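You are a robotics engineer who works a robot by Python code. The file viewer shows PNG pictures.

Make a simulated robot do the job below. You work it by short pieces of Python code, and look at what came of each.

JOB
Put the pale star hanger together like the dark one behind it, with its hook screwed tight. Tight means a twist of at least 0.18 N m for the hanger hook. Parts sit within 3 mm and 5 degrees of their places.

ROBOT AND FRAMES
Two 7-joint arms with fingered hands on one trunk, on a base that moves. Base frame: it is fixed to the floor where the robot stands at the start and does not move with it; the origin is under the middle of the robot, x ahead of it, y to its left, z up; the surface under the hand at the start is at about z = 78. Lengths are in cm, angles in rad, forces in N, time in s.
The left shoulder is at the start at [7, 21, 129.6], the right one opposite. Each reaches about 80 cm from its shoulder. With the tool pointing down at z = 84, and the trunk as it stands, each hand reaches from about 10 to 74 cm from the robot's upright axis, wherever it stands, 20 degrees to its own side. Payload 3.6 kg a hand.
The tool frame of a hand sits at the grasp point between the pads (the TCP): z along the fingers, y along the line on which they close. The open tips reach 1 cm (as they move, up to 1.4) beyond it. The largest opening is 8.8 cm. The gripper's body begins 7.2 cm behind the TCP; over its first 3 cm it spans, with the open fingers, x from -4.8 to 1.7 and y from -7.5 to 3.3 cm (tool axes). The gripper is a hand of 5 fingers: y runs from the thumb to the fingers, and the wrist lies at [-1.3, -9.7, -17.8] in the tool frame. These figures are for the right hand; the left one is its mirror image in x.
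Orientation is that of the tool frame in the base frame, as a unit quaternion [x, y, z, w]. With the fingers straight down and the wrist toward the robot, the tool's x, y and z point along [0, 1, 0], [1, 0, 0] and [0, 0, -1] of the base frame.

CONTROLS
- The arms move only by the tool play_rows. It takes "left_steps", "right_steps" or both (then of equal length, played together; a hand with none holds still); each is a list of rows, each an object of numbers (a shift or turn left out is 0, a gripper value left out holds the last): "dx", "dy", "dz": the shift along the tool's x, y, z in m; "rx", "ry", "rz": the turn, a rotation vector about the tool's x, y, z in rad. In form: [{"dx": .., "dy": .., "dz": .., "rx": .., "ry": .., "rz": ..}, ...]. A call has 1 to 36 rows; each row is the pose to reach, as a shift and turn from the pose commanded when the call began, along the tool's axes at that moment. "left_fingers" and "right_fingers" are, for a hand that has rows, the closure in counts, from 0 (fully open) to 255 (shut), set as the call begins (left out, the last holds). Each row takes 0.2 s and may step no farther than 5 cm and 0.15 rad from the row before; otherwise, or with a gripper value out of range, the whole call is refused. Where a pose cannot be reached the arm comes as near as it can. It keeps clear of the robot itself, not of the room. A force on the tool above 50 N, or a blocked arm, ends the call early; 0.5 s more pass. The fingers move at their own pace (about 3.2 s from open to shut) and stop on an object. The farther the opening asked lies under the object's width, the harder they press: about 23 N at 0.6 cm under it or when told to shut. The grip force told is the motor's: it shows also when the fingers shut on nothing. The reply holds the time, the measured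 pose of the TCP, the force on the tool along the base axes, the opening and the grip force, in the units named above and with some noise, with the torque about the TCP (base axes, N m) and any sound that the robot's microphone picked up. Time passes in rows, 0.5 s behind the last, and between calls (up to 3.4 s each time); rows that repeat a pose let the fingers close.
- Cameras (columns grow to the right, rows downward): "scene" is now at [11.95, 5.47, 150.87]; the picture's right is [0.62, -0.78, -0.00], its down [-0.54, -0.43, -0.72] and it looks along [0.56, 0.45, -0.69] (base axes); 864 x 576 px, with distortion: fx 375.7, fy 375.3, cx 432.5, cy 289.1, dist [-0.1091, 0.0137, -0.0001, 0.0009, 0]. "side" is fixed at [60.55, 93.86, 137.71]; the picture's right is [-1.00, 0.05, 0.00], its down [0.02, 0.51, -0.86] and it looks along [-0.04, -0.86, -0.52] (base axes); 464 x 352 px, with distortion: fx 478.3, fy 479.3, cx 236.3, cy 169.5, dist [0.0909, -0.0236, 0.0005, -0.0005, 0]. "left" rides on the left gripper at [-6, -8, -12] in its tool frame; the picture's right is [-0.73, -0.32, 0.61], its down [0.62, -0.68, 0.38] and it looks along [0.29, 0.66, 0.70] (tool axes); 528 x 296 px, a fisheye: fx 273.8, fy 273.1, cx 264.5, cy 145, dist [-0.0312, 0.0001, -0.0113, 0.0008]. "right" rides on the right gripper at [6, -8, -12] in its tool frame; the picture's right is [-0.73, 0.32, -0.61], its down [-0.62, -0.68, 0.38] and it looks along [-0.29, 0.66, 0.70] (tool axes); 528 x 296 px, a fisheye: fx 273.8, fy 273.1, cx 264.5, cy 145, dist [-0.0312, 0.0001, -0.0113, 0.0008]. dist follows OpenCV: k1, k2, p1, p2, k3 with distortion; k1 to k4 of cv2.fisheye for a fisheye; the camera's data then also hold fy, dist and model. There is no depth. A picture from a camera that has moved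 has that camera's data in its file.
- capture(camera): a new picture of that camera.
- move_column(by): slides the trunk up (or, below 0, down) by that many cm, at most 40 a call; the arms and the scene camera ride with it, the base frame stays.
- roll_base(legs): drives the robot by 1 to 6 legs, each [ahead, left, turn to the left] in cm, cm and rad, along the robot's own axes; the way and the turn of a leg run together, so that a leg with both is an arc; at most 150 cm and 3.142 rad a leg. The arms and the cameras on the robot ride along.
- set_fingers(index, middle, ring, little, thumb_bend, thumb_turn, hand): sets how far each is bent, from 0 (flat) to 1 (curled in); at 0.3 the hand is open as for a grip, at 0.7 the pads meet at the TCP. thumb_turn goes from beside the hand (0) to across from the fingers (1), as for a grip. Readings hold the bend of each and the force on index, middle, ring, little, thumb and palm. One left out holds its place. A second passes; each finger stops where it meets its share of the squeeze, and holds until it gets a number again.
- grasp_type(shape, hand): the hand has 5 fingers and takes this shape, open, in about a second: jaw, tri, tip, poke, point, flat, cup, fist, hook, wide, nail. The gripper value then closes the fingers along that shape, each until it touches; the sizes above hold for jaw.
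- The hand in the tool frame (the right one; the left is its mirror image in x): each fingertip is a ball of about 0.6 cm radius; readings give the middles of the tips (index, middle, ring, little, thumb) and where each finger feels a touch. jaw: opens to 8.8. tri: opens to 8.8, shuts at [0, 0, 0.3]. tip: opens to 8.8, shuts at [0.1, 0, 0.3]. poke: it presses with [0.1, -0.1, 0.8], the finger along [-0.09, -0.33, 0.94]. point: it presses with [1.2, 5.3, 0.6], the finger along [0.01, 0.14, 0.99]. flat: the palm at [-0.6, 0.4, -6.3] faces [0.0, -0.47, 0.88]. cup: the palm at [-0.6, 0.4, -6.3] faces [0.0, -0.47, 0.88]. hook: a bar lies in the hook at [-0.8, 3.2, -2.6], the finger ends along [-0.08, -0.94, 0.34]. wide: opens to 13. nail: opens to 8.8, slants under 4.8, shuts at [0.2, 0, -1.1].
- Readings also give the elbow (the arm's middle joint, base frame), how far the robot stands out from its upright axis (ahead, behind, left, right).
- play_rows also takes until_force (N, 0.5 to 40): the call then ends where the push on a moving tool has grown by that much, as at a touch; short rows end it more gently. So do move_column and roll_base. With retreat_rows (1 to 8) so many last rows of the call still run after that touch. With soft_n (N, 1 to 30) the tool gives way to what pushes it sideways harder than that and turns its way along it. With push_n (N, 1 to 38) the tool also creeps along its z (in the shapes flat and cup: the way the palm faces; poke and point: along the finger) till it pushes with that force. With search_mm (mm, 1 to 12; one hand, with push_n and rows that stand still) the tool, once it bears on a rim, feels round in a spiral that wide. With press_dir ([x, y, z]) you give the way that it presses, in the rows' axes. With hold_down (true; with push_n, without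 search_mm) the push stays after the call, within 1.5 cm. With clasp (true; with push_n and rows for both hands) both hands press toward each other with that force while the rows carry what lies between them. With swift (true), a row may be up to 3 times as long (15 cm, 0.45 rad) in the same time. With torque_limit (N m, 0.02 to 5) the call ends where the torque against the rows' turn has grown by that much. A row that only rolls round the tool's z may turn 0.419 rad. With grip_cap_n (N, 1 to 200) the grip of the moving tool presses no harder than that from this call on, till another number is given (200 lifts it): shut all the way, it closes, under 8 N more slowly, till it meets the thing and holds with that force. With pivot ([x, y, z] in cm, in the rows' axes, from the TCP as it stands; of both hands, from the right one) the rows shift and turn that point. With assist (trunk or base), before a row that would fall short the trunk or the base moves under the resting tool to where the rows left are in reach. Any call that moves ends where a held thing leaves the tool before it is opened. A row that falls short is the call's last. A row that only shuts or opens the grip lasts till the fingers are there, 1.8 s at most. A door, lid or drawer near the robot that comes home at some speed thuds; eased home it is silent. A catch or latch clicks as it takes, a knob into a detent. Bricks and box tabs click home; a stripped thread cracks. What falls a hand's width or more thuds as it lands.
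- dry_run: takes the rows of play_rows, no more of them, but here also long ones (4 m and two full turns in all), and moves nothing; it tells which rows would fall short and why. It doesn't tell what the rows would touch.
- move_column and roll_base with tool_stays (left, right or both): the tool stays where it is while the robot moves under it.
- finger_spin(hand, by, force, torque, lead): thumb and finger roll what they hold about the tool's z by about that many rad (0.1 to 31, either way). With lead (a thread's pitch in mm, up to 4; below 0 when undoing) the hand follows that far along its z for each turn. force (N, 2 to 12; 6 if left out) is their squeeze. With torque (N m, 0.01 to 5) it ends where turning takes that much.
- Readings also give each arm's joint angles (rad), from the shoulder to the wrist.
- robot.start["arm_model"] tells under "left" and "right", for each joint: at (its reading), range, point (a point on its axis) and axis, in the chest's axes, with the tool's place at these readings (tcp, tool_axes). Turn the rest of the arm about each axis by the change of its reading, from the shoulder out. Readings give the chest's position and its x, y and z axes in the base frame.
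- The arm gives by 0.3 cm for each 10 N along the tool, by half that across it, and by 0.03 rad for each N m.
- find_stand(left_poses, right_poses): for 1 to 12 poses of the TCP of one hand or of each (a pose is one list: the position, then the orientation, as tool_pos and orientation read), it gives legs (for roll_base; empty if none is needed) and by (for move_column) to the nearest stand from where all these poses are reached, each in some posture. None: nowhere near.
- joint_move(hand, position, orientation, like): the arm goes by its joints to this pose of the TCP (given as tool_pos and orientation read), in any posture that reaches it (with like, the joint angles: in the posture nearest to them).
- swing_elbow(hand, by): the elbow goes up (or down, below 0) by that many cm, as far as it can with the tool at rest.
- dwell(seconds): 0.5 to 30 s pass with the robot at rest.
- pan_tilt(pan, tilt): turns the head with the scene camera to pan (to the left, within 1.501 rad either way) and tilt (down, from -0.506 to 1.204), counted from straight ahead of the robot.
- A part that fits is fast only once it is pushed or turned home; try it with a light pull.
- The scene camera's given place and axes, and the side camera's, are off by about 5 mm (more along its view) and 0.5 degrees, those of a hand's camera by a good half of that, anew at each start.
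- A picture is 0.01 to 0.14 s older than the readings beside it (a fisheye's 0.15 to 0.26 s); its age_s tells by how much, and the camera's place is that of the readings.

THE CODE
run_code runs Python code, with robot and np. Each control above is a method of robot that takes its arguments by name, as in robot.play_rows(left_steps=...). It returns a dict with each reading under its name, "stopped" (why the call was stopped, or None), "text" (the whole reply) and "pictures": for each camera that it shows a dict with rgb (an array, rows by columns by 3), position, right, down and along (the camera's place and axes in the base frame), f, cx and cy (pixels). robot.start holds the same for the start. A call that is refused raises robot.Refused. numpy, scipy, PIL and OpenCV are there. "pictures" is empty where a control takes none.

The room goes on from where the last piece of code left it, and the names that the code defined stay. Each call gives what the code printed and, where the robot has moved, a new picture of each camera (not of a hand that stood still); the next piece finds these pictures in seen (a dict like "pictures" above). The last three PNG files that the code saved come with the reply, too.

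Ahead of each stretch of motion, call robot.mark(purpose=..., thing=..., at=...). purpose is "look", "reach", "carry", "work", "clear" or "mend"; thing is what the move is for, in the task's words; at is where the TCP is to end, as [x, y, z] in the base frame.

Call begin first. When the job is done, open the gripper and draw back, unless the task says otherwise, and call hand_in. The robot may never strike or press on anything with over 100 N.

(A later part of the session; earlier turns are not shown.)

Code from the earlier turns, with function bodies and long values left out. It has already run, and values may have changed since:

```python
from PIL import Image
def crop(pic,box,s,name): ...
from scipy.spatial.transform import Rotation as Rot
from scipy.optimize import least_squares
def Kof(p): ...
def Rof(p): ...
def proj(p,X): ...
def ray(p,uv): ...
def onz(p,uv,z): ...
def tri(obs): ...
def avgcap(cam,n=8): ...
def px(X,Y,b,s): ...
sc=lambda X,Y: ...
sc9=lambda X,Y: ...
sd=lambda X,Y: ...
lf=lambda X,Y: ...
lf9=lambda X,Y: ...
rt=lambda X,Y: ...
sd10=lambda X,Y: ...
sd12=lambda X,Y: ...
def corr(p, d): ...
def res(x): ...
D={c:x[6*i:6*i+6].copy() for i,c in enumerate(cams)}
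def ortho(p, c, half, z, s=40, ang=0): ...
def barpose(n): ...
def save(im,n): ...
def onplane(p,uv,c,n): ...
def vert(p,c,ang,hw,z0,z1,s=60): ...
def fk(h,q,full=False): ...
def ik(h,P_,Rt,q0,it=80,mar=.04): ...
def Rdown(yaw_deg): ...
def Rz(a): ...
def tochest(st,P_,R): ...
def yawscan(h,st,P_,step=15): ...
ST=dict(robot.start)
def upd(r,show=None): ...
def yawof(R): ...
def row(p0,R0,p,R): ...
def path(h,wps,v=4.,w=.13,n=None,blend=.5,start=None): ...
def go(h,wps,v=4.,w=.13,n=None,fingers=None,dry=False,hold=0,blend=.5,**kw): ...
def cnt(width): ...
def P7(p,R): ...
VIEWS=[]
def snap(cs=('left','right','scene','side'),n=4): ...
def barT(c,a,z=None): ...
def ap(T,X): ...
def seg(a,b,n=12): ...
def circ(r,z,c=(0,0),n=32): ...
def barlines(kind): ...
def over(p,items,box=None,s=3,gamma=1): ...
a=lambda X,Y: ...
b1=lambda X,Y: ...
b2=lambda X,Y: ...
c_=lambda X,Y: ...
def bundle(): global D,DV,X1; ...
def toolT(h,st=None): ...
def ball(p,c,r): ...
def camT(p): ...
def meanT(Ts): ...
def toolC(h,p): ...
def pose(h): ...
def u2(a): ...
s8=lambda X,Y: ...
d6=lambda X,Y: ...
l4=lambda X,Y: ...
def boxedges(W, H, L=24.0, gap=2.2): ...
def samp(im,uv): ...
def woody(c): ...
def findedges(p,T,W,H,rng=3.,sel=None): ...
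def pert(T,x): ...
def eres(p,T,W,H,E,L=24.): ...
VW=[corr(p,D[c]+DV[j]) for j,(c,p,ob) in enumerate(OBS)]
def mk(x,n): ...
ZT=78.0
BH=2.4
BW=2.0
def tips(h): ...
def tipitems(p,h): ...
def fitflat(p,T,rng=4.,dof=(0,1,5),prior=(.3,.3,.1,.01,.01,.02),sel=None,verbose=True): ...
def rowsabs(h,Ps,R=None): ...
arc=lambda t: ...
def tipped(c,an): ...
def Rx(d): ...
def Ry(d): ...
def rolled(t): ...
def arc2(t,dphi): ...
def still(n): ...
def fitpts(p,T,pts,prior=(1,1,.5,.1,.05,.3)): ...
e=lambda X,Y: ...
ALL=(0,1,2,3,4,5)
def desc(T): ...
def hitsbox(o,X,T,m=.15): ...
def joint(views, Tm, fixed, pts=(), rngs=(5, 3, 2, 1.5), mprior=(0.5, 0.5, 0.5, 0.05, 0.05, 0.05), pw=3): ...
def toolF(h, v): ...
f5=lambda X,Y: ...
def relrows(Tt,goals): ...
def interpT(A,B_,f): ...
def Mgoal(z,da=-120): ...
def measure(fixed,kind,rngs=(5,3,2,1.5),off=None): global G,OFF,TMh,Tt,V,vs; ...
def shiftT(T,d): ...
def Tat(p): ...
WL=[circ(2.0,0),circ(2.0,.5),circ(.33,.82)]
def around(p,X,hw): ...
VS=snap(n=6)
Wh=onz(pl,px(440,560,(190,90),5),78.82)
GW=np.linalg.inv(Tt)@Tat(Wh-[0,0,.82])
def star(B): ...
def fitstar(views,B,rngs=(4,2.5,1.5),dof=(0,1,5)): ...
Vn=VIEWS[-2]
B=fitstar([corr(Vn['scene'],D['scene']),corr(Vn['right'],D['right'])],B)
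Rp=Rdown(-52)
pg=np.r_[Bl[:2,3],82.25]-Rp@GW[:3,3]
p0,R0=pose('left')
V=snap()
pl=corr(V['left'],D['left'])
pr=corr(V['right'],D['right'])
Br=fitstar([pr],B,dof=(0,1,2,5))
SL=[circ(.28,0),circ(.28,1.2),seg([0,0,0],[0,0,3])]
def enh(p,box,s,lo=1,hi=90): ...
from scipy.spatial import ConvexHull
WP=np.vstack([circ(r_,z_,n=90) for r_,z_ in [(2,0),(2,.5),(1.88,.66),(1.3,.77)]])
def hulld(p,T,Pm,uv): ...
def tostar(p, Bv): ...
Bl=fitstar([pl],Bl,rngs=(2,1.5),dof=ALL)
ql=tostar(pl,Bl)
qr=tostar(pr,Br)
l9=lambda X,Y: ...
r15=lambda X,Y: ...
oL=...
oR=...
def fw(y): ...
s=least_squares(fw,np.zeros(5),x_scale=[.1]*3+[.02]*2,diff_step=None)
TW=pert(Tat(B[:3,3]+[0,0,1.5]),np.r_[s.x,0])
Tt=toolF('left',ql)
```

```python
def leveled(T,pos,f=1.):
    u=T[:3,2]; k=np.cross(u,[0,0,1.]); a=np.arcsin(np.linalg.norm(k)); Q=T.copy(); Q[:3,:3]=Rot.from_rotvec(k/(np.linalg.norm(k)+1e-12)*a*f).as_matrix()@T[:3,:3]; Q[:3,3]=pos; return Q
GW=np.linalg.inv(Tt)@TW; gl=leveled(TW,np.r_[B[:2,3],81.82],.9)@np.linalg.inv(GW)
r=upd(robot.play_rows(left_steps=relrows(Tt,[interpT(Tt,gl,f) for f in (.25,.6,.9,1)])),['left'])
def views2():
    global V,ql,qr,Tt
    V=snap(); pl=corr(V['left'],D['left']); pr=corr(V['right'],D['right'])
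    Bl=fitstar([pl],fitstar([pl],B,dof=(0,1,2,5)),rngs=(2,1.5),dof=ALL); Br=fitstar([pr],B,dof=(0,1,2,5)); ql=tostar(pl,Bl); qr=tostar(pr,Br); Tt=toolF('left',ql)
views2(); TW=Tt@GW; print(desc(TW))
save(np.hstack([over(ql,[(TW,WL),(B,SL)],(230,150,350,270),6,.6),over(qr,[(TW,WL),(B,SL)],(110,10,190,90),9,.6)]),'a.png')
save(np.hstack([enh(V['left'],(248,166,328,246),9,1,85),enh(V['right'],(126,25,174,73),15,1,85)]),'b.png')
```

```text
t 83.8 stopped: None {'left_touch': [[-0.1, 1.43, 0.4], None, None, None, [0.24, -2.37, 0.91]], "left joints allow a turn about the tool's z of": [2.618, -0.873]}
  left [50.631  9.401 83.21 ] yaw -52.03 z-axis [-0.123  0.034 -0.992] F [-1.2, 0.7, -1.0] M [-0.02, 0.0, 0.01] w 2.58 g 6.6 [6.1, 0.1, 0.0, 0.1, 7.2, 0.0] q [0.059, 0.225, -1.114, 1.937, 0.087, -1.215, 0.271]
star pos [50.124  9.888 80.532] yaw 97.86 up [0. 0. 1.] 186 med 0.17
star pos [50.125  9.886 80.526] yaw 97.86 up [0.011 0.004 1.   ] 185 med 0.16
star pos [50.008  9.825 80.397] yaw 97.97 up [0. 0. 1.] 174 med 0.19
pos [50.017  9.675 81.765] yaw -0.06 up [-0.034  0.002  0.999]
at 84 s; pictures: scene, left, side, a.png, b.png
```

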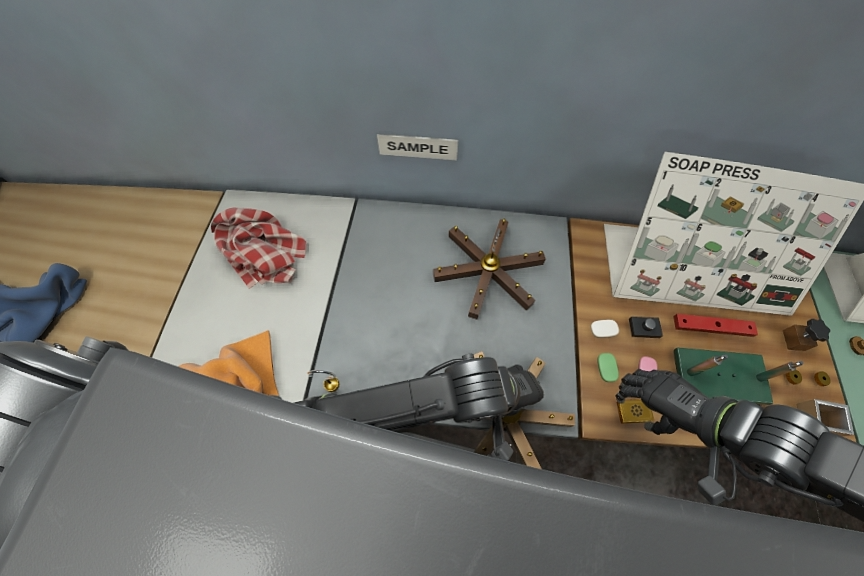

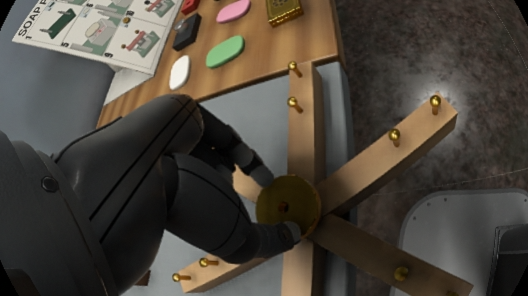

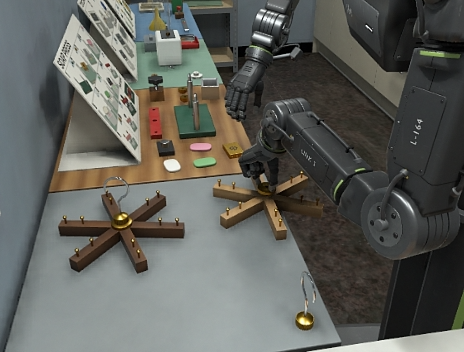

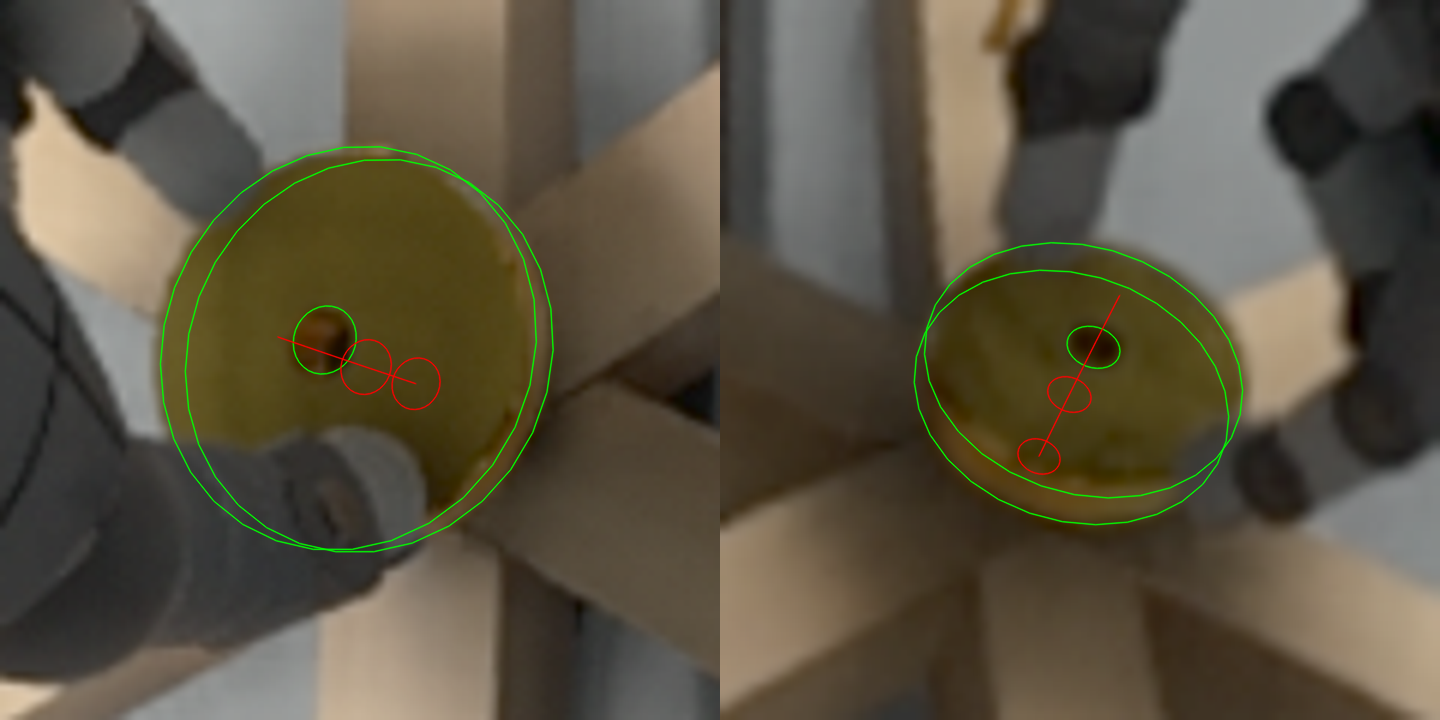

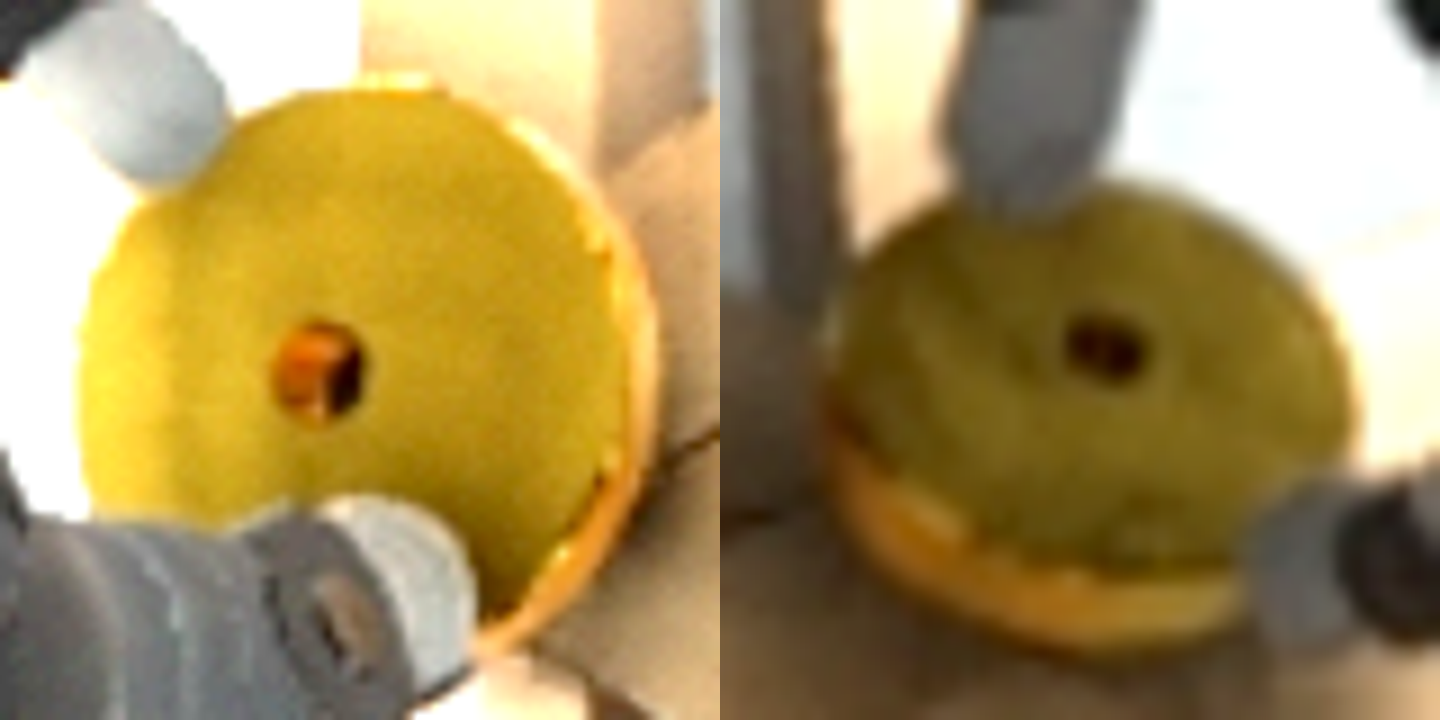

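```python
gs=[shiftT(Tt,[-.04,.11,-z]) for z in (.02,.1,.28,.55,.85,1.1,1.28,1.4)]
r=upd(robot.play_rows(left_steps=relrows(Tt,gs),until_force=3),['left'])
views2(); TW=Tt@GW; print(desc(TW))
save(np.hstack([over(ql,[(TW,WL),(B,SL)],(230,150,350,270),6,.6),over(qr,[(TW,WL),(B,SL)],(110,20,190,100),9,.6)]),'a.png')
save(np.hstack([enh(V['left'],(248,166,328,246),9,1,85),enh(V['right'],(122,33,170,81),15,1,85)]),'b.png')
```

```text
t 86.4 stopped: stopped in row 8 (left hand): the force on the tool changed by as much as was asked; the commanded pose now lies on the row's line, as far along as the tool got {'left_touch': [[0.01, 1.5, 0.45], None, None, None, [0.33, -2.36, 0.9]], "left joints allow a turn about the tool's z of": [2.618, -0.873], 'stopped in row 8 (left hand)': "the force on the tool changed by as much as was asked; the commanded pose now lies on the row's line, as far along as the tool got"}
  left [50.426  9.428 81.708] yaw -52.04 z-axis [-0.122  0.035 -0.992] F [0.2, -0.9, -0.4] M [0.08, 0.01, 0.01] w 2.61 g 7.8 [6.2, 0.1, 0.0, 0.0, 7.5, 0.1] q [0.052, 0.229, -1.115, 1.897, 0.082, -1.169, 0.269]
star pos [49.978  9.822 80.358] yaw 97.84 up [0. 0. 1.] 170 med 0.14
star pos [49.978  9.816 80.343] yaw 97.83 up [-0.006  0.002  1.   ] 171 med 0.13
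star pos [50.003  9.807 80.411] yaw 97.97 up [0. 0. 1.] 177 med 0.17
pos [49.976  9.779 80.446] yaw -0.05 up [-0.019  0.003  1.   ]
at 86 s; pictures: scene, left, side, a.png, b.png
```

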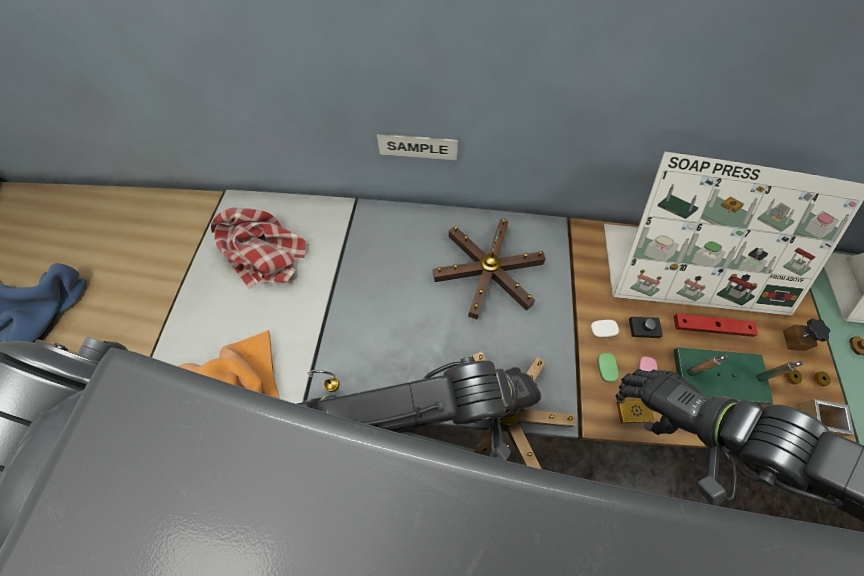

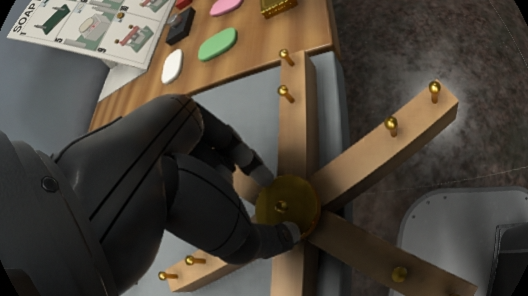

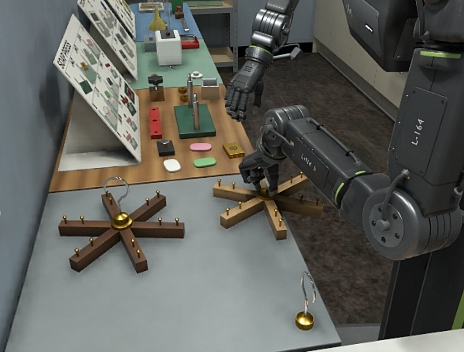

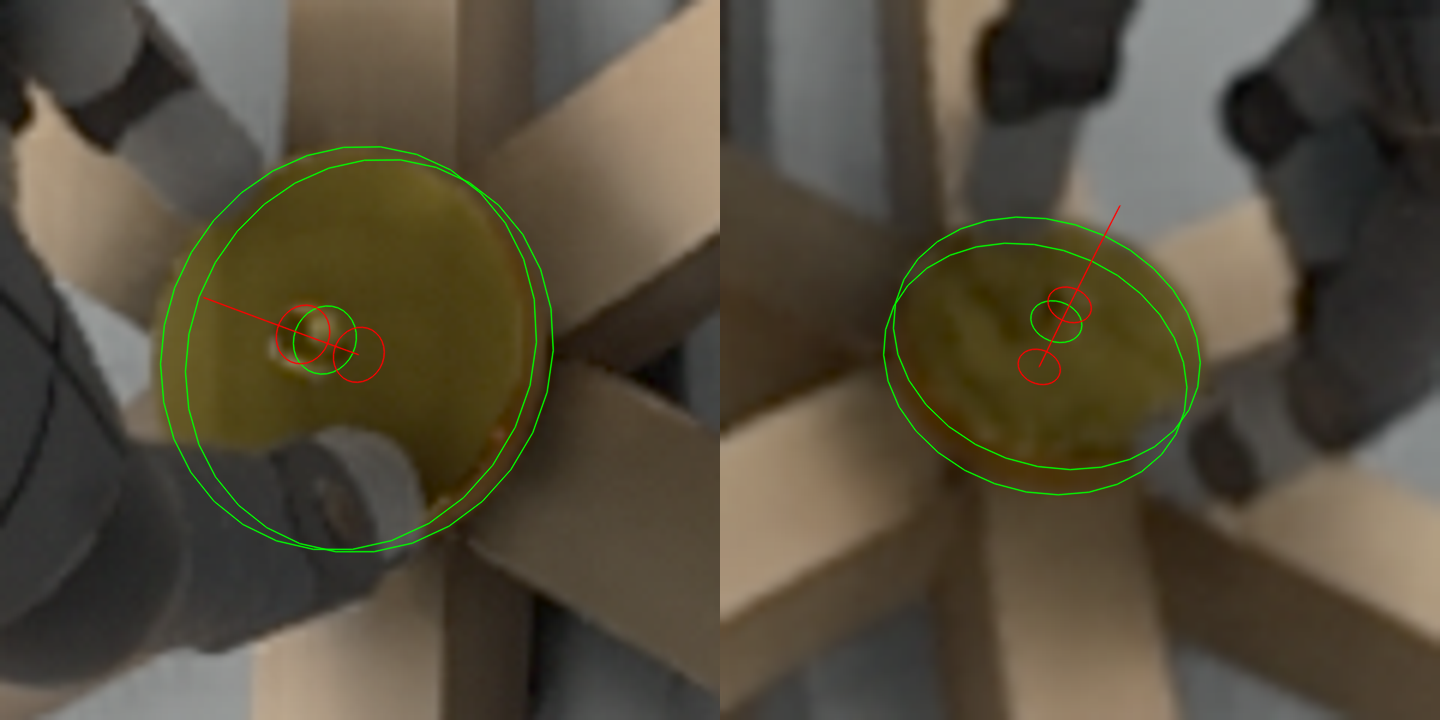

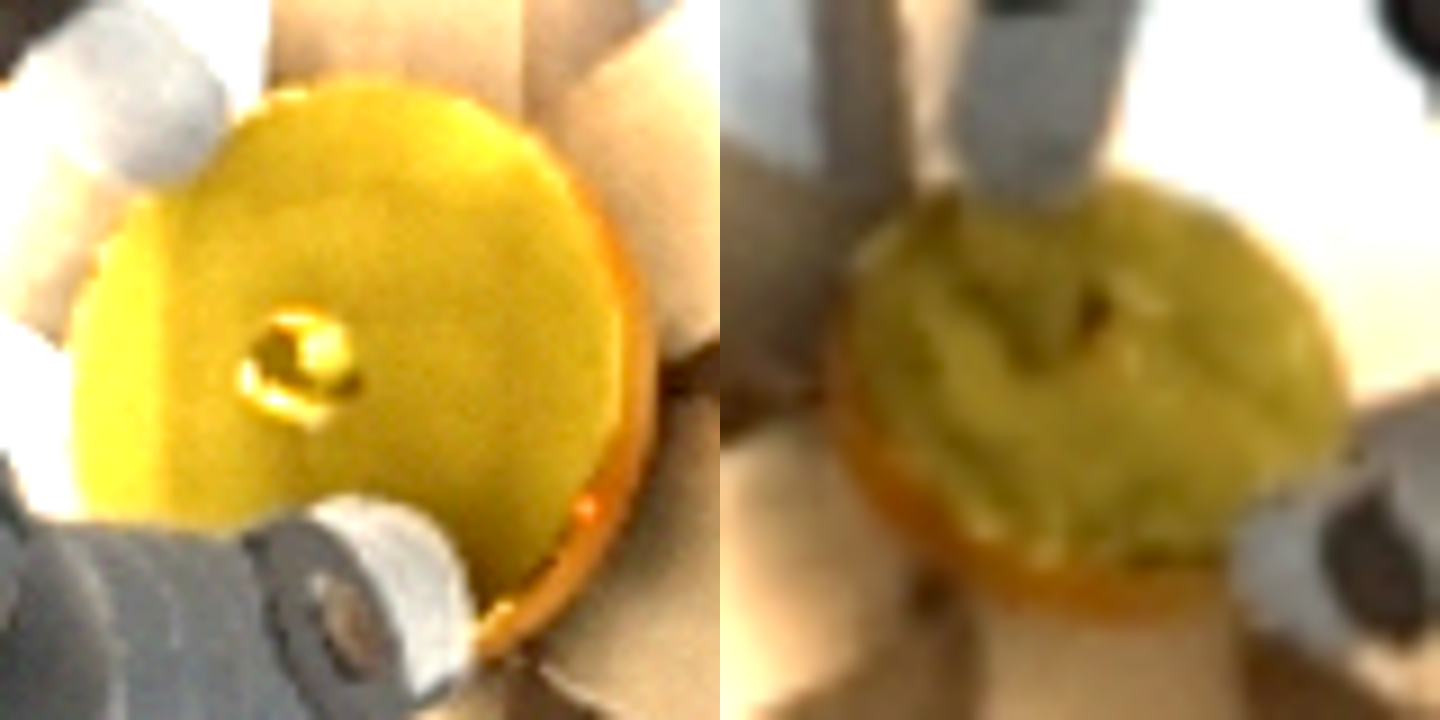

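```python
def Rt(yaw,tilt): return Rdown(yaw)@Ry(-tilt)
print(Rt(0,40).T@[0,0,1], Rt(0,40)@[1.3,-9.7,-17.8])
cp=ST['chest position']; stn=(cp[0],cp[1],np.arctan2(ST['chest axes'][0][1],ST['chest axes'][0][0]),cp[2]-129.55); print(stn)
for dz in (0,-8,6):
  st=stn[:3]+(dz,)
  for nm,P_ in (('pick',(47.4,42,79)),('star',(50,9.8,82.4))):
    out={}
    for sg in (1,-1):
        q=np.array(ST['left_joint angles'])
        for y in range(-30,-30+sg*151,sg*15):
            q,e_,m=ik('left',*tochest(st,P_,Rt(y,40)),q,it=70); out[y]=(m,fk('left',q,True)[2][3][2]+129.55+dz) if e_<.2 else None
    print(dz,nm,' '.join('%d:%.2f/%d'%((y,)+out[y]) for y in sorted(out) if out[y]))
# hook position from all views
ob=[(VW[1],sd12(724,852)),(VW[2],lf(322,772)),(VW[0],sc(117,507)),(VW[4],a(1214,482) if callable(a) else px(1214,482,(220,0),4)),(VW[7],c_(122,763))]
print(tri(ob)); print(tri([(VW[1],sd12(822,690)),(VW[2],lf(203,779))]))
gR=np.r_[B[:2,3]-9.0*B[:2,0],79.4]; RR=Rdown(np.degrees(np.arctan2(B[1,0],B[0,0]))-90)
go('right',[(gR+[0,-1,6],RR),(gR,RR)],v=2,dry=True)
```

```text
[-0.643  0.    -0.766] [-9.7   12.437 12.8  ]
(25.35, 18.15, np.float64(0.004199975304261379), -0.0800000000000125)
0 pick -180:0.08/116 -165:0.14/116 -150:0.16/115 -135:0.19/115 -120:0.23/115 -105:0.29/114 -90:0.37/114 -75:0.52/115 -60:0.70/116 -45:0.74/117 -30:0.66/118 -15:0.75/118 0:0.69/117 15:0.63/116 30:0.57/114 45:0.41/112 60:0.37/109 75:0.34/107 90:0.33/106 105:0.28/105 120:0.14/104
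0 star -135:0.04/112 -120:0.20/111 -105:0.34/108 -90:0.45/106 -75:0.57/104 -60:0.69/102 -45:0.73/101 -30:0.64/100 -15:0.60/100 0:0.55/101 15:0.48/102 30:0.47/101 45:0.35/102 60:0.19/103
-8 pick -180:0.04/114 -165:0.11/114 -150:0.14/114 -135:0.16/113 -120:0.19/112 -105:0.23/111 -90:0.26/110 -75:0.33/109 -60:0.45/108 -45:0.60/110 -30:0.41/112 -15:0.17/110 0:0.07/110 15:0.32/114 30:0.26/112 45:0.23/109 60:0.21/105 75:0.19/103 90:0.20/101 105:0.22/100 120:0.08/99
-8 star -135:0.11/109 -120:0.24/107 -105:0.37/104 -90:0.47/102 -75:0.54/99 -60:0.57/96 -45:0.45/94 -30:0.37/92 -15:0.32/92 0:0.32/93 15:0.36/93 30:0.42/94 45:0.32/96 60:0.16/97
6 pick -180:0.11/117 -165:0.13/117 -150:0.16/117 -135:0.18/117 -120:0.22/116 -105:0.28/116 -90:0.36/116 -75:0.49/117 -60:0.65/118 -45:0.75/119 -30:0.68/119 -15:0.94/119 0:0.95/118 15:0.86/117 30:0.70/116 45:0.54/114 60:0.46/112 75:0.45/111 90:0.42/110 105:0.31/109 120:0.18/109
6 star -120:0.11/114 -105:0.29/112 -90:0.44/110 -75:0.62/109 -60:0.78/108 -45:0.82/107 -30:0.77/106 -15:0.64/105 0:0.46/107 15:0.25/109 45:0.21/109 60:0.18/108
(array([47.272, 42.058, 79.929]), [array([ 0.4, -1.3]), array([0. , 0.6]), array([-0.2,  0.2]), array([-2.2,  1.3]), array([-0.9,  0.1])])
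(array([46.904, 44.17 , 84.782]), [array([-0.4, -0.3]), array([0. , 0.5])])
11 right hand would fall short: row 6, 7, 8, 9, 10, 11 (row 6: joint 5, 7 at its end (1 is at the shoulder); short by 1.7 cm and 0.122 rad; another posture of the arm reaches the last pose; with assist the robot looks for a place from which the rows are in reach)
right fingertips at the last pose, as now bent (base frame): [[54.0, 1.8, 79.1], [54.2, 0.5, 79.1], [54.4, -0.9, 79.4], [54.7, -2.2, 80.4], [48.6, 0.6, 79.2]]
at 86 s; pictures: scene, side
```

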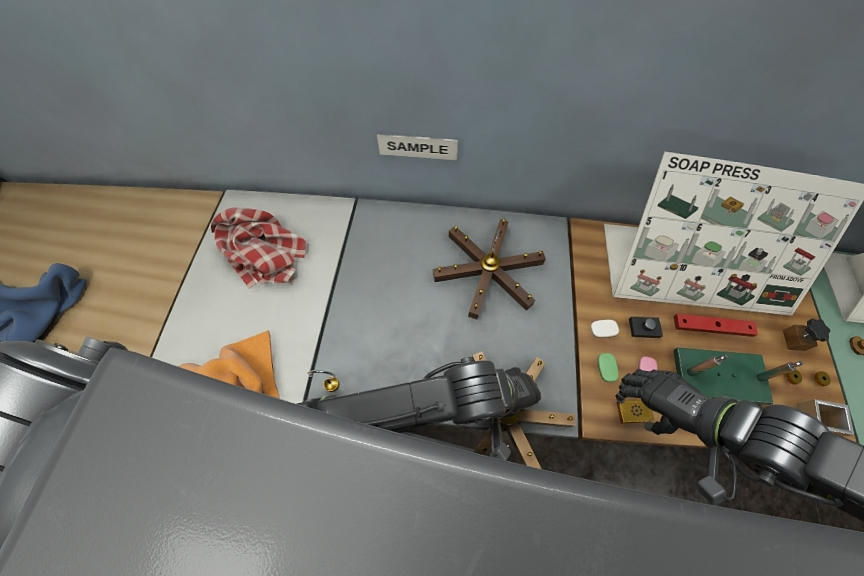

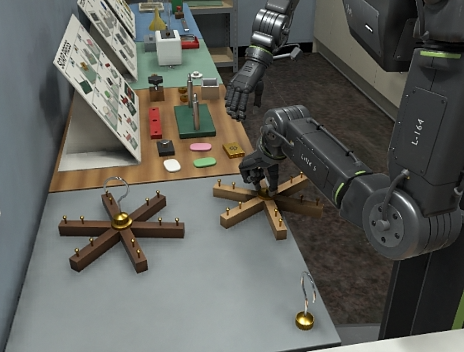

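```python
p0,R0=pose('left'); yt=R0[:,1]
robot.mark(purpose='clear',thing='brass disc of the pale star hanger',at=[float(v) for v in p0+[0,0,3]])
r=upd(robot.play_rows(left_steps=rowsabs('left',[p0-.1*yt,p0-.25*yt+[0,0,.05],p0-.3*yt+[0,0,.4],p0-.3*yt+[0,0,1.4],p0-.3*yt+[0,0,3]]),left_fingers=cnt(4.9)),['left'])
Hc=np.array([47.3,42.06,ZT]); Rh=Rt(-80,40); TIP=np.array([.08,-.1,.28])
gH=Hc+[0,0,.9]-Rh@TIP
robot.mark(purpose='reach',thing='hanger hook',at=[float(v) for v in gH])
w_=[((55.5,27,87.5),Rt(-72,32)),(gH-9*Rh[:,2]+[1,0,0],Rh),(gH-3.2*Rh[:,2],Rh)]
txt=robot.dry_run(left_steps=path('left',w_+[(gH,Rh)],v=3,w=.1))['text']; print(txt)
if 'every row' in txt:
    r=go('left',w_,v=3,w=.1); print(ST['left_fingertips'])
    V=snap(); pl=corr(V['left'],D['left'])
    t_=np.radians(np.linspace(-25,225,40))
    WIRE=np.vstack([np.c_[2.2*np.cos(t_),0*t_,7.7+2.2*np.sin(t_)],seg([-1.556,0,6.144],[0,0,4.7],6),seg([0,0,4.7],[0,0,1.8],10)])
    HL=[circ(1.4,0),circ(1.4,1.3),WIRE]
    TH=barT(Hc,np.radians(100),ZT)
    save(over(pl,[(TH,HL),tipitems(pl,'left')],(190,60,450,296),5,.7),'a.png')
```

```text
t 89.0 stopped: None {"left joints allow a turn about the tool's z of": [2.793, -0.698]}
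  left [50.362  9.575 84.681] yaw -52.04 z-axis [-0.12   0.036 -0.992] F [-0.2, -0.3, -0.1] M [-0.02, 0.02, -0.02] w 4.89 g 0.0 [0.1, 0.0, 0.0, 0.0, 0.0, 0.0] q [0.056, 0.229, -1.11, 1.995, 0.086, -1.267, 0.272]
every row is in reach
left fingertips at the last pose, as now bent (base frame): [[47.7, 39.1, 79.0], [50.4, 43.0, 81.8], [51.9, 43.5, 81.5], [52.9, 43.8, 81.3], [46.7, 45.3, 79.1]]
t 93.1 stopped: None {"left joints allow a turn about the tool's z of": [0.698, -1.92]}
  left [49.527 42.495 81.655] yaw -79.84 z-axis [-0.634 -0.117 -0.764] F [0.2, 0.7, -0.2] M [-0.02, -0.02, 0.02] w 4.89 g 0.0 [0.0, 0.1, 0.1, 0.0, 0.0, 0.0] q [0.365, 1.026, -1.136, 1.531, 1.998, -1.175, -1.138]
[[-0.01, 2.97, 0.31], [0.74, -0.29, -4.04], [2.14, -0.59, -4.71], [2.98, -0.72, -5.18], [-0.01, -3.23, 0.17]]
at 93 s; pictures: scene, left, side, a.png
```

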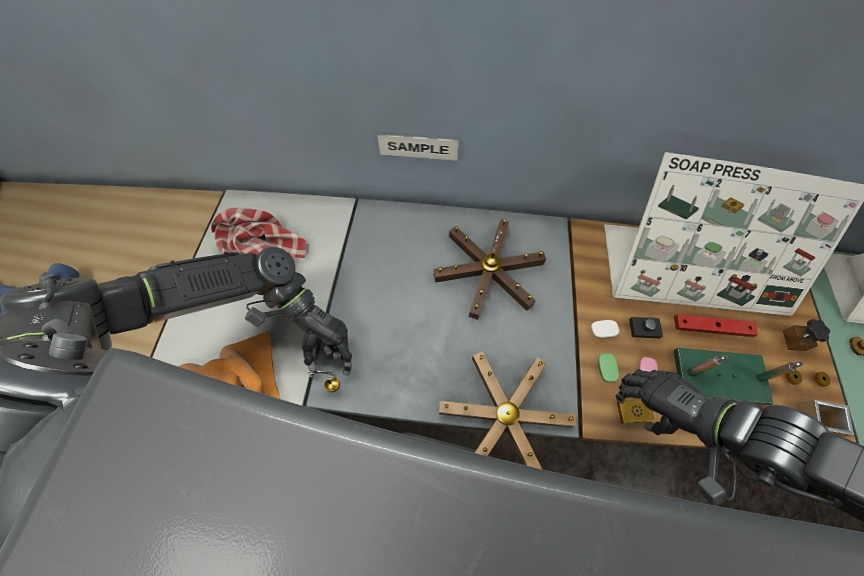

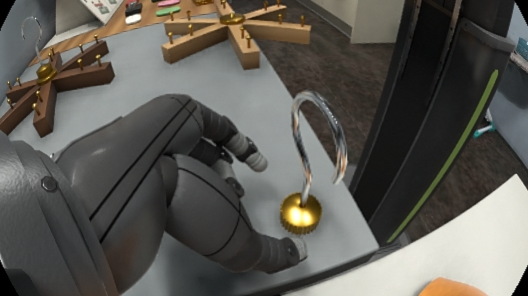

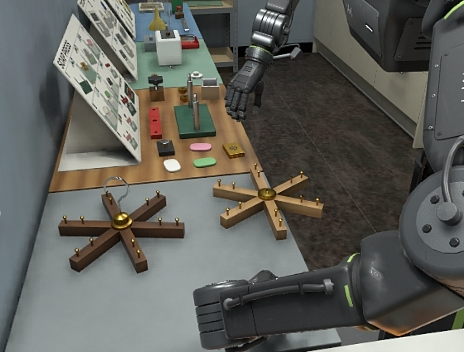

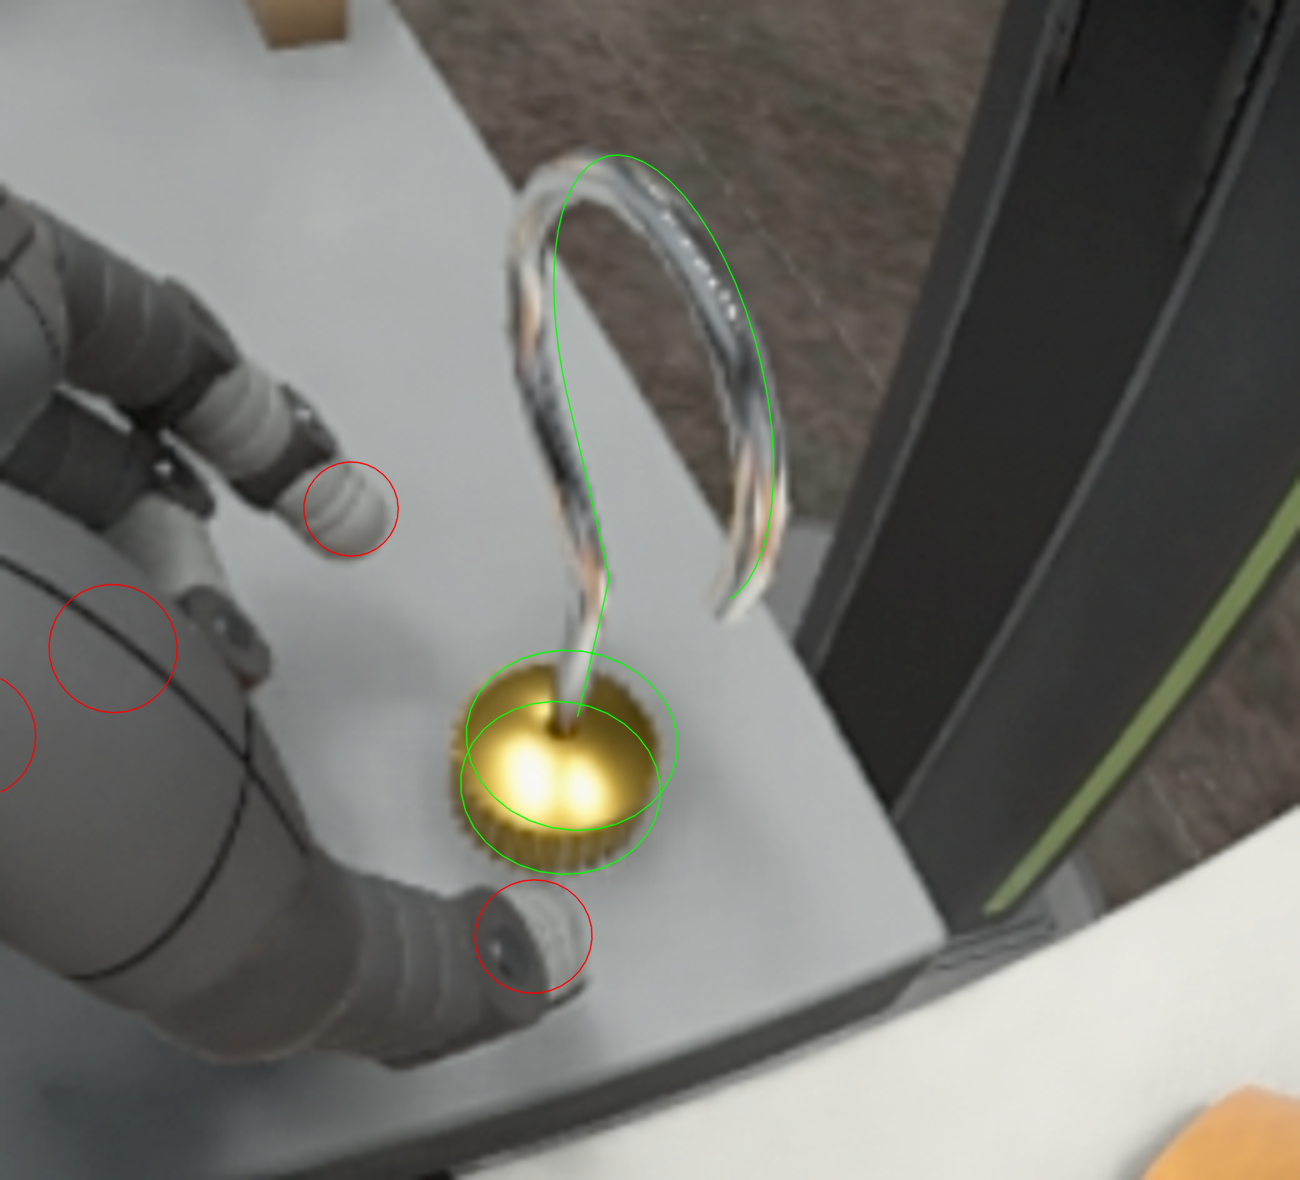

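```python
def polyd(P2,uv):
    A=P2[:-1];d=P2[1:]-A; out=[]
    for u in uv:
        t=np.clip(np.sum((u-A)*d,1)/np.maximum(np.sum(d*d,1),1e-12),0,1); v=u-(A+t[:,None]*d); k=np.argmin(np.sum(v*v,1)); out.append(np.linalg.norm(v[k])*np.sign(d[k,0]*v[k,1]-d[k,1]*v[k,0]))
    return np.array(out)
def hookmodel(zc,R,hk,hd):
    t=np.radians(np.linspace(-24,215,70)); ring=np.c_[R*np.cos(t),0*t,zc+R*np.sin(t)]
    return ring,seg([0,0,hd],[0,0,4.6],8),np.vstack([circ(1.4,0,n=70),circ(1.4,hk,n=70)])
h5=lambda X,Y:px(X,Y,(190,60),5)
ringp=[h5(*v) for v in [(757,540),(758,470),(745,380),(715,290),(675,225),(630,187),(585,178),(545,200),(527,260),(530,340)]]
stemp=[h5(585,630),h5(572,690)]; knobp=[h5(*v) for v in [(452,770),(460,715),(490,678),(540,663),(610,678),(648,718),(660,770),(645,825),(600,865),(550,875),(500,862),(465,825)]]; rimp=[h5(555,832),h5(500,815),h5(610,820)]
def fh(y):
    T=barT(y[:2],y[2],ZT); ring,stem,knob=hookmodel(*y[3:])
    return np.r_[polyd(proj(pl,ap(T,ring)),ringp),polyd(proj(pl,ap(T,stem)),stemp),hulld(pl,T,knob,knobp),polyd(proj(pl,ap(T,circ(1.4,y[5],n=70))),rimp),proj(pl,ap(T,stem[0]))[0]-h5(565,728),proj(pl,ap(T,ring[0]))[0]-h5(730,605)]
s=least_squares(fh,[47.45,42.1,np.radians(102),7.6,2.2,1.3,1.8],x_scale=[.1,.1,.02,.1,.1,.1,.1]); print(s.x,np.degrees(s.x[2]),np.round(s.fun,1))
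HP=s.x[3:]; RING,STEM,KNOB=hookmodel(*HP); TH=barT(s.x[:2],s.x[2],ZT); HL=[circ(1.4,0),circ(1.4,HP[2]),RING,STEM]
fitstar([pl],B,dof=(0,1,2))
# right arm
qr0=np.array(ST['right_joint angles']); hov=gR+[0,-1.5,9]
for q0 in (qr0+[0,0,0,0,np.pi,-2*qr0[5],np.pi],np.array([0,.6,0,2,0,-.8,0]),np.array([.4,1.,-1.2,2.2,0,-.6,0])):
    q,e_,m=ik('right',*tochest(stn,hov,RR),q0,it=60); print(q,e_,m)
    print(np.array([Rz(stn[2])@fk('right',qr0+(q-qr0)*f)[0]+cp for f in np.linspace(0,1,7)]).round(1).tolist())
```

```text
[47.445 42.011  1.816  7.486  2.183  1.056  1.496] 104.05381717815288 [-0.3 -1.  -0.6  0.2  0.5  0.1 -0.5  0.4  0.2 -0.1  0.1  0.1 -0.3 -0.1 -0.1 -0.7 -0.9 -1.2 -0.2  0.7  0.4  0.4  0.5 -0.4 -1.1 -0.8 -1.5 -0.4 -0.1 -1.5 -0.2]
star pos [50.052  9.778 80.307] yaw 97.91 up [0. 0. 1.] 323 med 0.21
[ 0.548  1.184 -1.741  2.471 -0.269 -1.228  1.601] 5.197781274131309e-14 0.041797574700799256
[[52.6, -8.1, 91.1], [51.1, 1.6, 96.3], [54.7, 5.7, 102.4], [59.8, 4.1, 103.6], [61.3, 0.8, 99.1], [57.7, -0.8, 92.8], [51.3, -0.6, 88.4]]
[-0.76   0.381 -0.153  2.471 -0.017 -1.029  0.299] 4.4462669150511114e-14 0.04184968418996249
[[52.6, -8.1, 91.1], [51.4, 6.0, 96.8], [53.9, 14.9, 106.1], [60.5, 15.2, 111.6], [65.6, 9.3, 107.4], [62.4, 3.0, 96.9], [51.3, -0.6, 88.4]]
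[-0.374  1.027 -0.723  2.472 -0.214 -1.12   1.132] 3.89622632342782e-14 0.041745270310899585
[[52.6, -8.1, 91.1], [51.2, 2.4, 96.2], [54.5, 7.8, 102.9], [60.0, 7.1, 105.3], [62.5, 3.2, 101.1], [59.0, 0.2, 93.9], [51.3, -0.6, 88.4]]
at 93 s; pictures: none, as the robot has not moved
```

```python
Hpl=pl
gR=np.r_[B[:2,3]-8.9*B[:2,0],79.4]; RR=Rdown(np.degrees(np.arctan2(B[1,0],B[0,0]))-90+5); gR=gR+.12*RR[:,1]; hov=gR+[0,0,6]
q,e_,m=ik('right',*tochest(stn,hov,RR),np.array([.3,1.05,-1.4,2.3,-.25,-1.1,1.4]),it=30); print(q,e_,m)
print(np.array([Rz(stn[2])@fk('right',qr0+(q-qr0)*f)[0]+cp for f in np.linspace(0,1,9)]).round(1).tolist())
robot.mark(purpose='reach',thing='pale star hanger, to steady it',at=[float(v) for v in gR])
P_=P7(hov,RR)
r=upd(robot.joint_move(hand='right',position=P_[:3],orientation=P_[3:],like=[float(v) for v in q]),['right','left'])
V=snap(); pr=corr(V['right'],D['right']); Br=fitstar([pr],B,rngs=(6,4,2.5,1.5),dof=(0,1,2,5))
save(over(pr,[(T,barlines('T')) for T in star(Br)]+[tipitems(pr,'right')],(0,0,380,296),3.5,.7),'a.png')
```

```text
[ 0.202  1.105 -1.393  2.363 -0.288 -1.11   1.406] 3.1381836269941347e-14 0.1507524899363064
[[52.6, -8.1, 91.1], [51.0, -0.8, 94.0], [52.4, 4.2, 98.3], [55.9, 6.0, 101.6], [59.7, 5.0, 101.8], [61.6, 2.7, 98.7], [60.5, 0.8, 93.8], [56.7, 0.3, 89.0], [51.4, 1.0, 85.4]]
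t 97.2 stopped: None {}
  right [51.23   0.849 85.479] yaw 12.79 z-axis [-0.002  0.001 -1.   ] F [0.2, 0.3, 0.3] M [0.04, -0.01, 0.0] w 4.19 g 0.0 [0.1, 0.1, 0.1, 0.0, 0.1, 0.0] q [0.201, 1.121, -1.401, 2.37, -0.297, -1.105, 1.419]
  left [49.528 42.516 81.644] yaw -79.84 z-axis [-0.634 -0.117 -0.764] F [-0.2, 0.4, 0.8] M [-0.01, 0.01, 0.02] w 4.89 g 0.0 [0.0, 0.0, 0.1, 0.0, 0.1, 0.1] q [0.365, 1.028, -1.136, 1.532, 1.997, -1.175, -1.136]
star pos [50.026  9.533 80.586] yaw 97.72 up [0. 0. 1.] 181 med 0.16
at 97 s; pictures: scene, right, side, a.png
```

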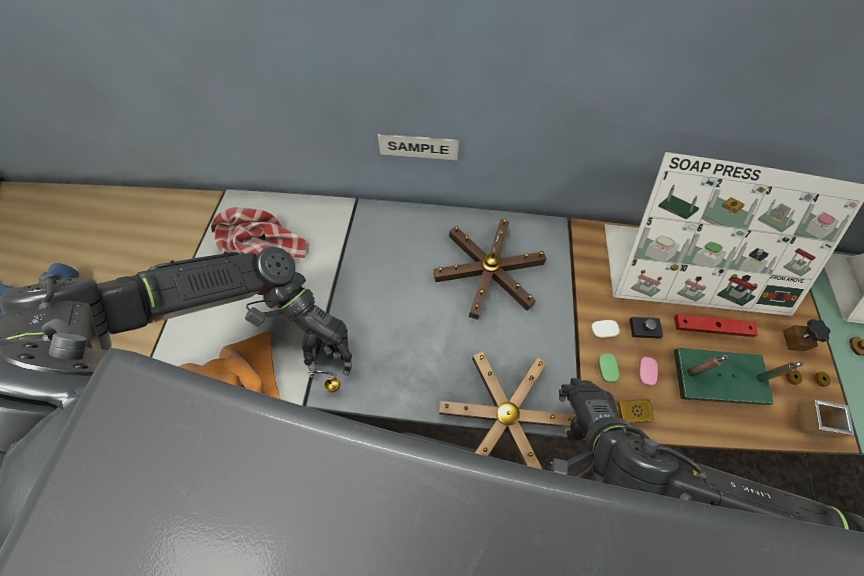

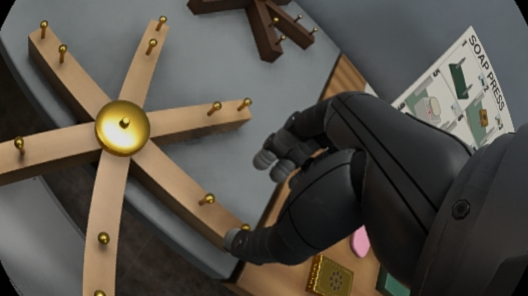

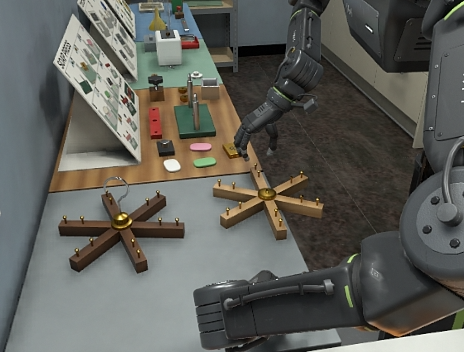

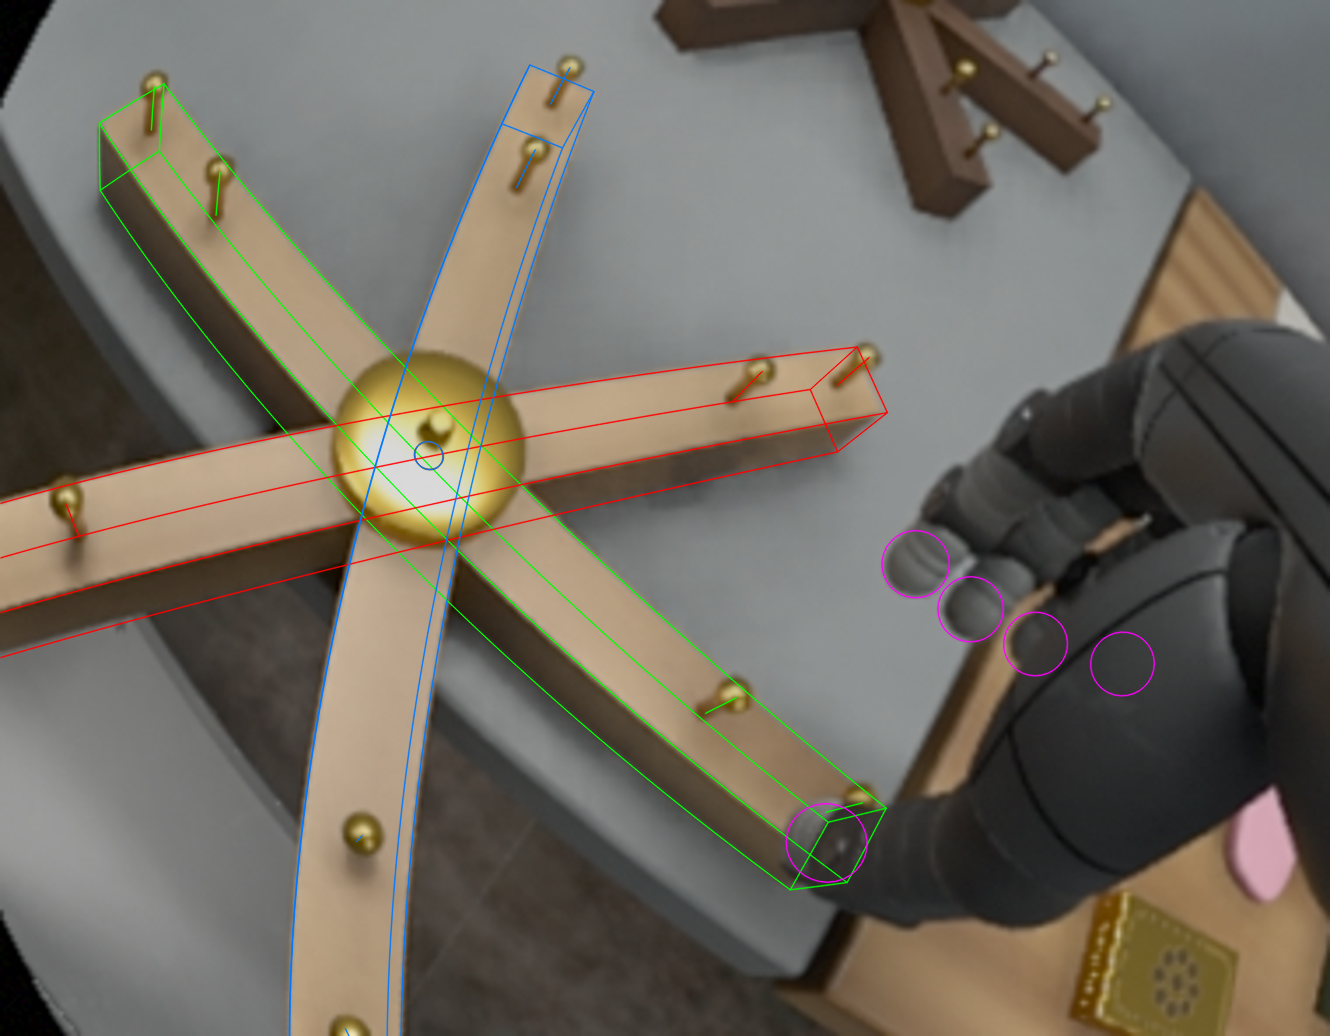

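```python
gR=np.r_[Br[:2,3]-8.9*Br[:2,0],Br[2,3]-1.0]+.12*RR[:,1]
Hc=TH[:3,3].copy(); gH=Hc+[0,0,1.15]-Rh@np.array([.08,-.13,.25])
robot.mark(purpose='reach',thing='hanger hook (left hand), star to steady (right hand)',at=[float(v) for v in gH])
r=upd(robot.play_rows(left_steps=path('left',[(gH,Rh)],n=7),right_steps=path('right',[(gR,RR)],n=7),left_fingers=cnt(4.2),right_fingers=cnt(3.2)),['left','right'])
r=upd(robot.play_rows(right_steps=still(1),right_fingers=255,grip_cap_n=18),['right'])
V=snap(); pl=corr(V['left'],D['left'])
save(over(pl,[(TH,HL),tipitems(pl,'left')],(190,40,450,296),4.5,.7),'a.png'); print(tips('left'))
```

```text
t 99.5 stopped: None {"left joints allow a turn about the tool's z of": [0.873, -1.92], "right joints allow a turn about the tool's z of": [0.524, -1.396]}
  left [47.367 41.984 79.469] yaw -80.33 z-axis [-0.639 -0.106 -0.762] F [-0.4, 0.3, -0.1] M [0.01, -0.03, 0.01] w 4.25 g 0.0 [0.1, 0.0, 0.0, 0.0, 0.1, 0.0] q [0.318, 1.007, -1.154, 1.52, 1.97, -1.129, -1.161]
  right [51.356  0.912 79.645] yaw 12.83 z-axis [-0.004  0.001 -1.   ] F [-0.3, 0.7, 0.3] M [-0.01, 0.01, 0.0] w 3.12 g 0.0 [0.1, 0.1, 0.1, 0.0, 0.0, 0.1] q [0.18, 1.03, -1.435, 2.154, -0.389, -0.993, 1.496]
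t 101.1 stopped: None {'left_mean force': [-0.03, 0.15, -0.11], 'right_mean force': [-0.17, 0.09, 0.22], 'right_touch': [[0.47, 1.03, 0.21], [-0.88, 0.87, 0.31], [-2.35, 0.68, 0.17], None, [0.03, -1.11, 0.22]], "right joints allow a turn about the tool's z of": [0.524, -1.396]}
  right [51.417  0.909 79.647] yaw 12.95 z-axis [-0.004  0.001 -1.   ] F [-0.9, -0.5, 0.4] M [-0.01, -0.01, 0.08] w 1.23 g 18.6 [8.7, 4.0, 4.3, 0.0, 17.5, 0.0] q [0.182, 1.03, -1.435, 2.154, -0.386, -0.99, 1.492]
[[47.702 39.194 79.19 ]
 [50.48  42.669 81.997]
 [51.909 43.219 81.604]
 [52.818 43.507 81.421]
 [46.837 44.615 79.267]]
at 101 s; pictures: scene, right, left, side, a.png
```

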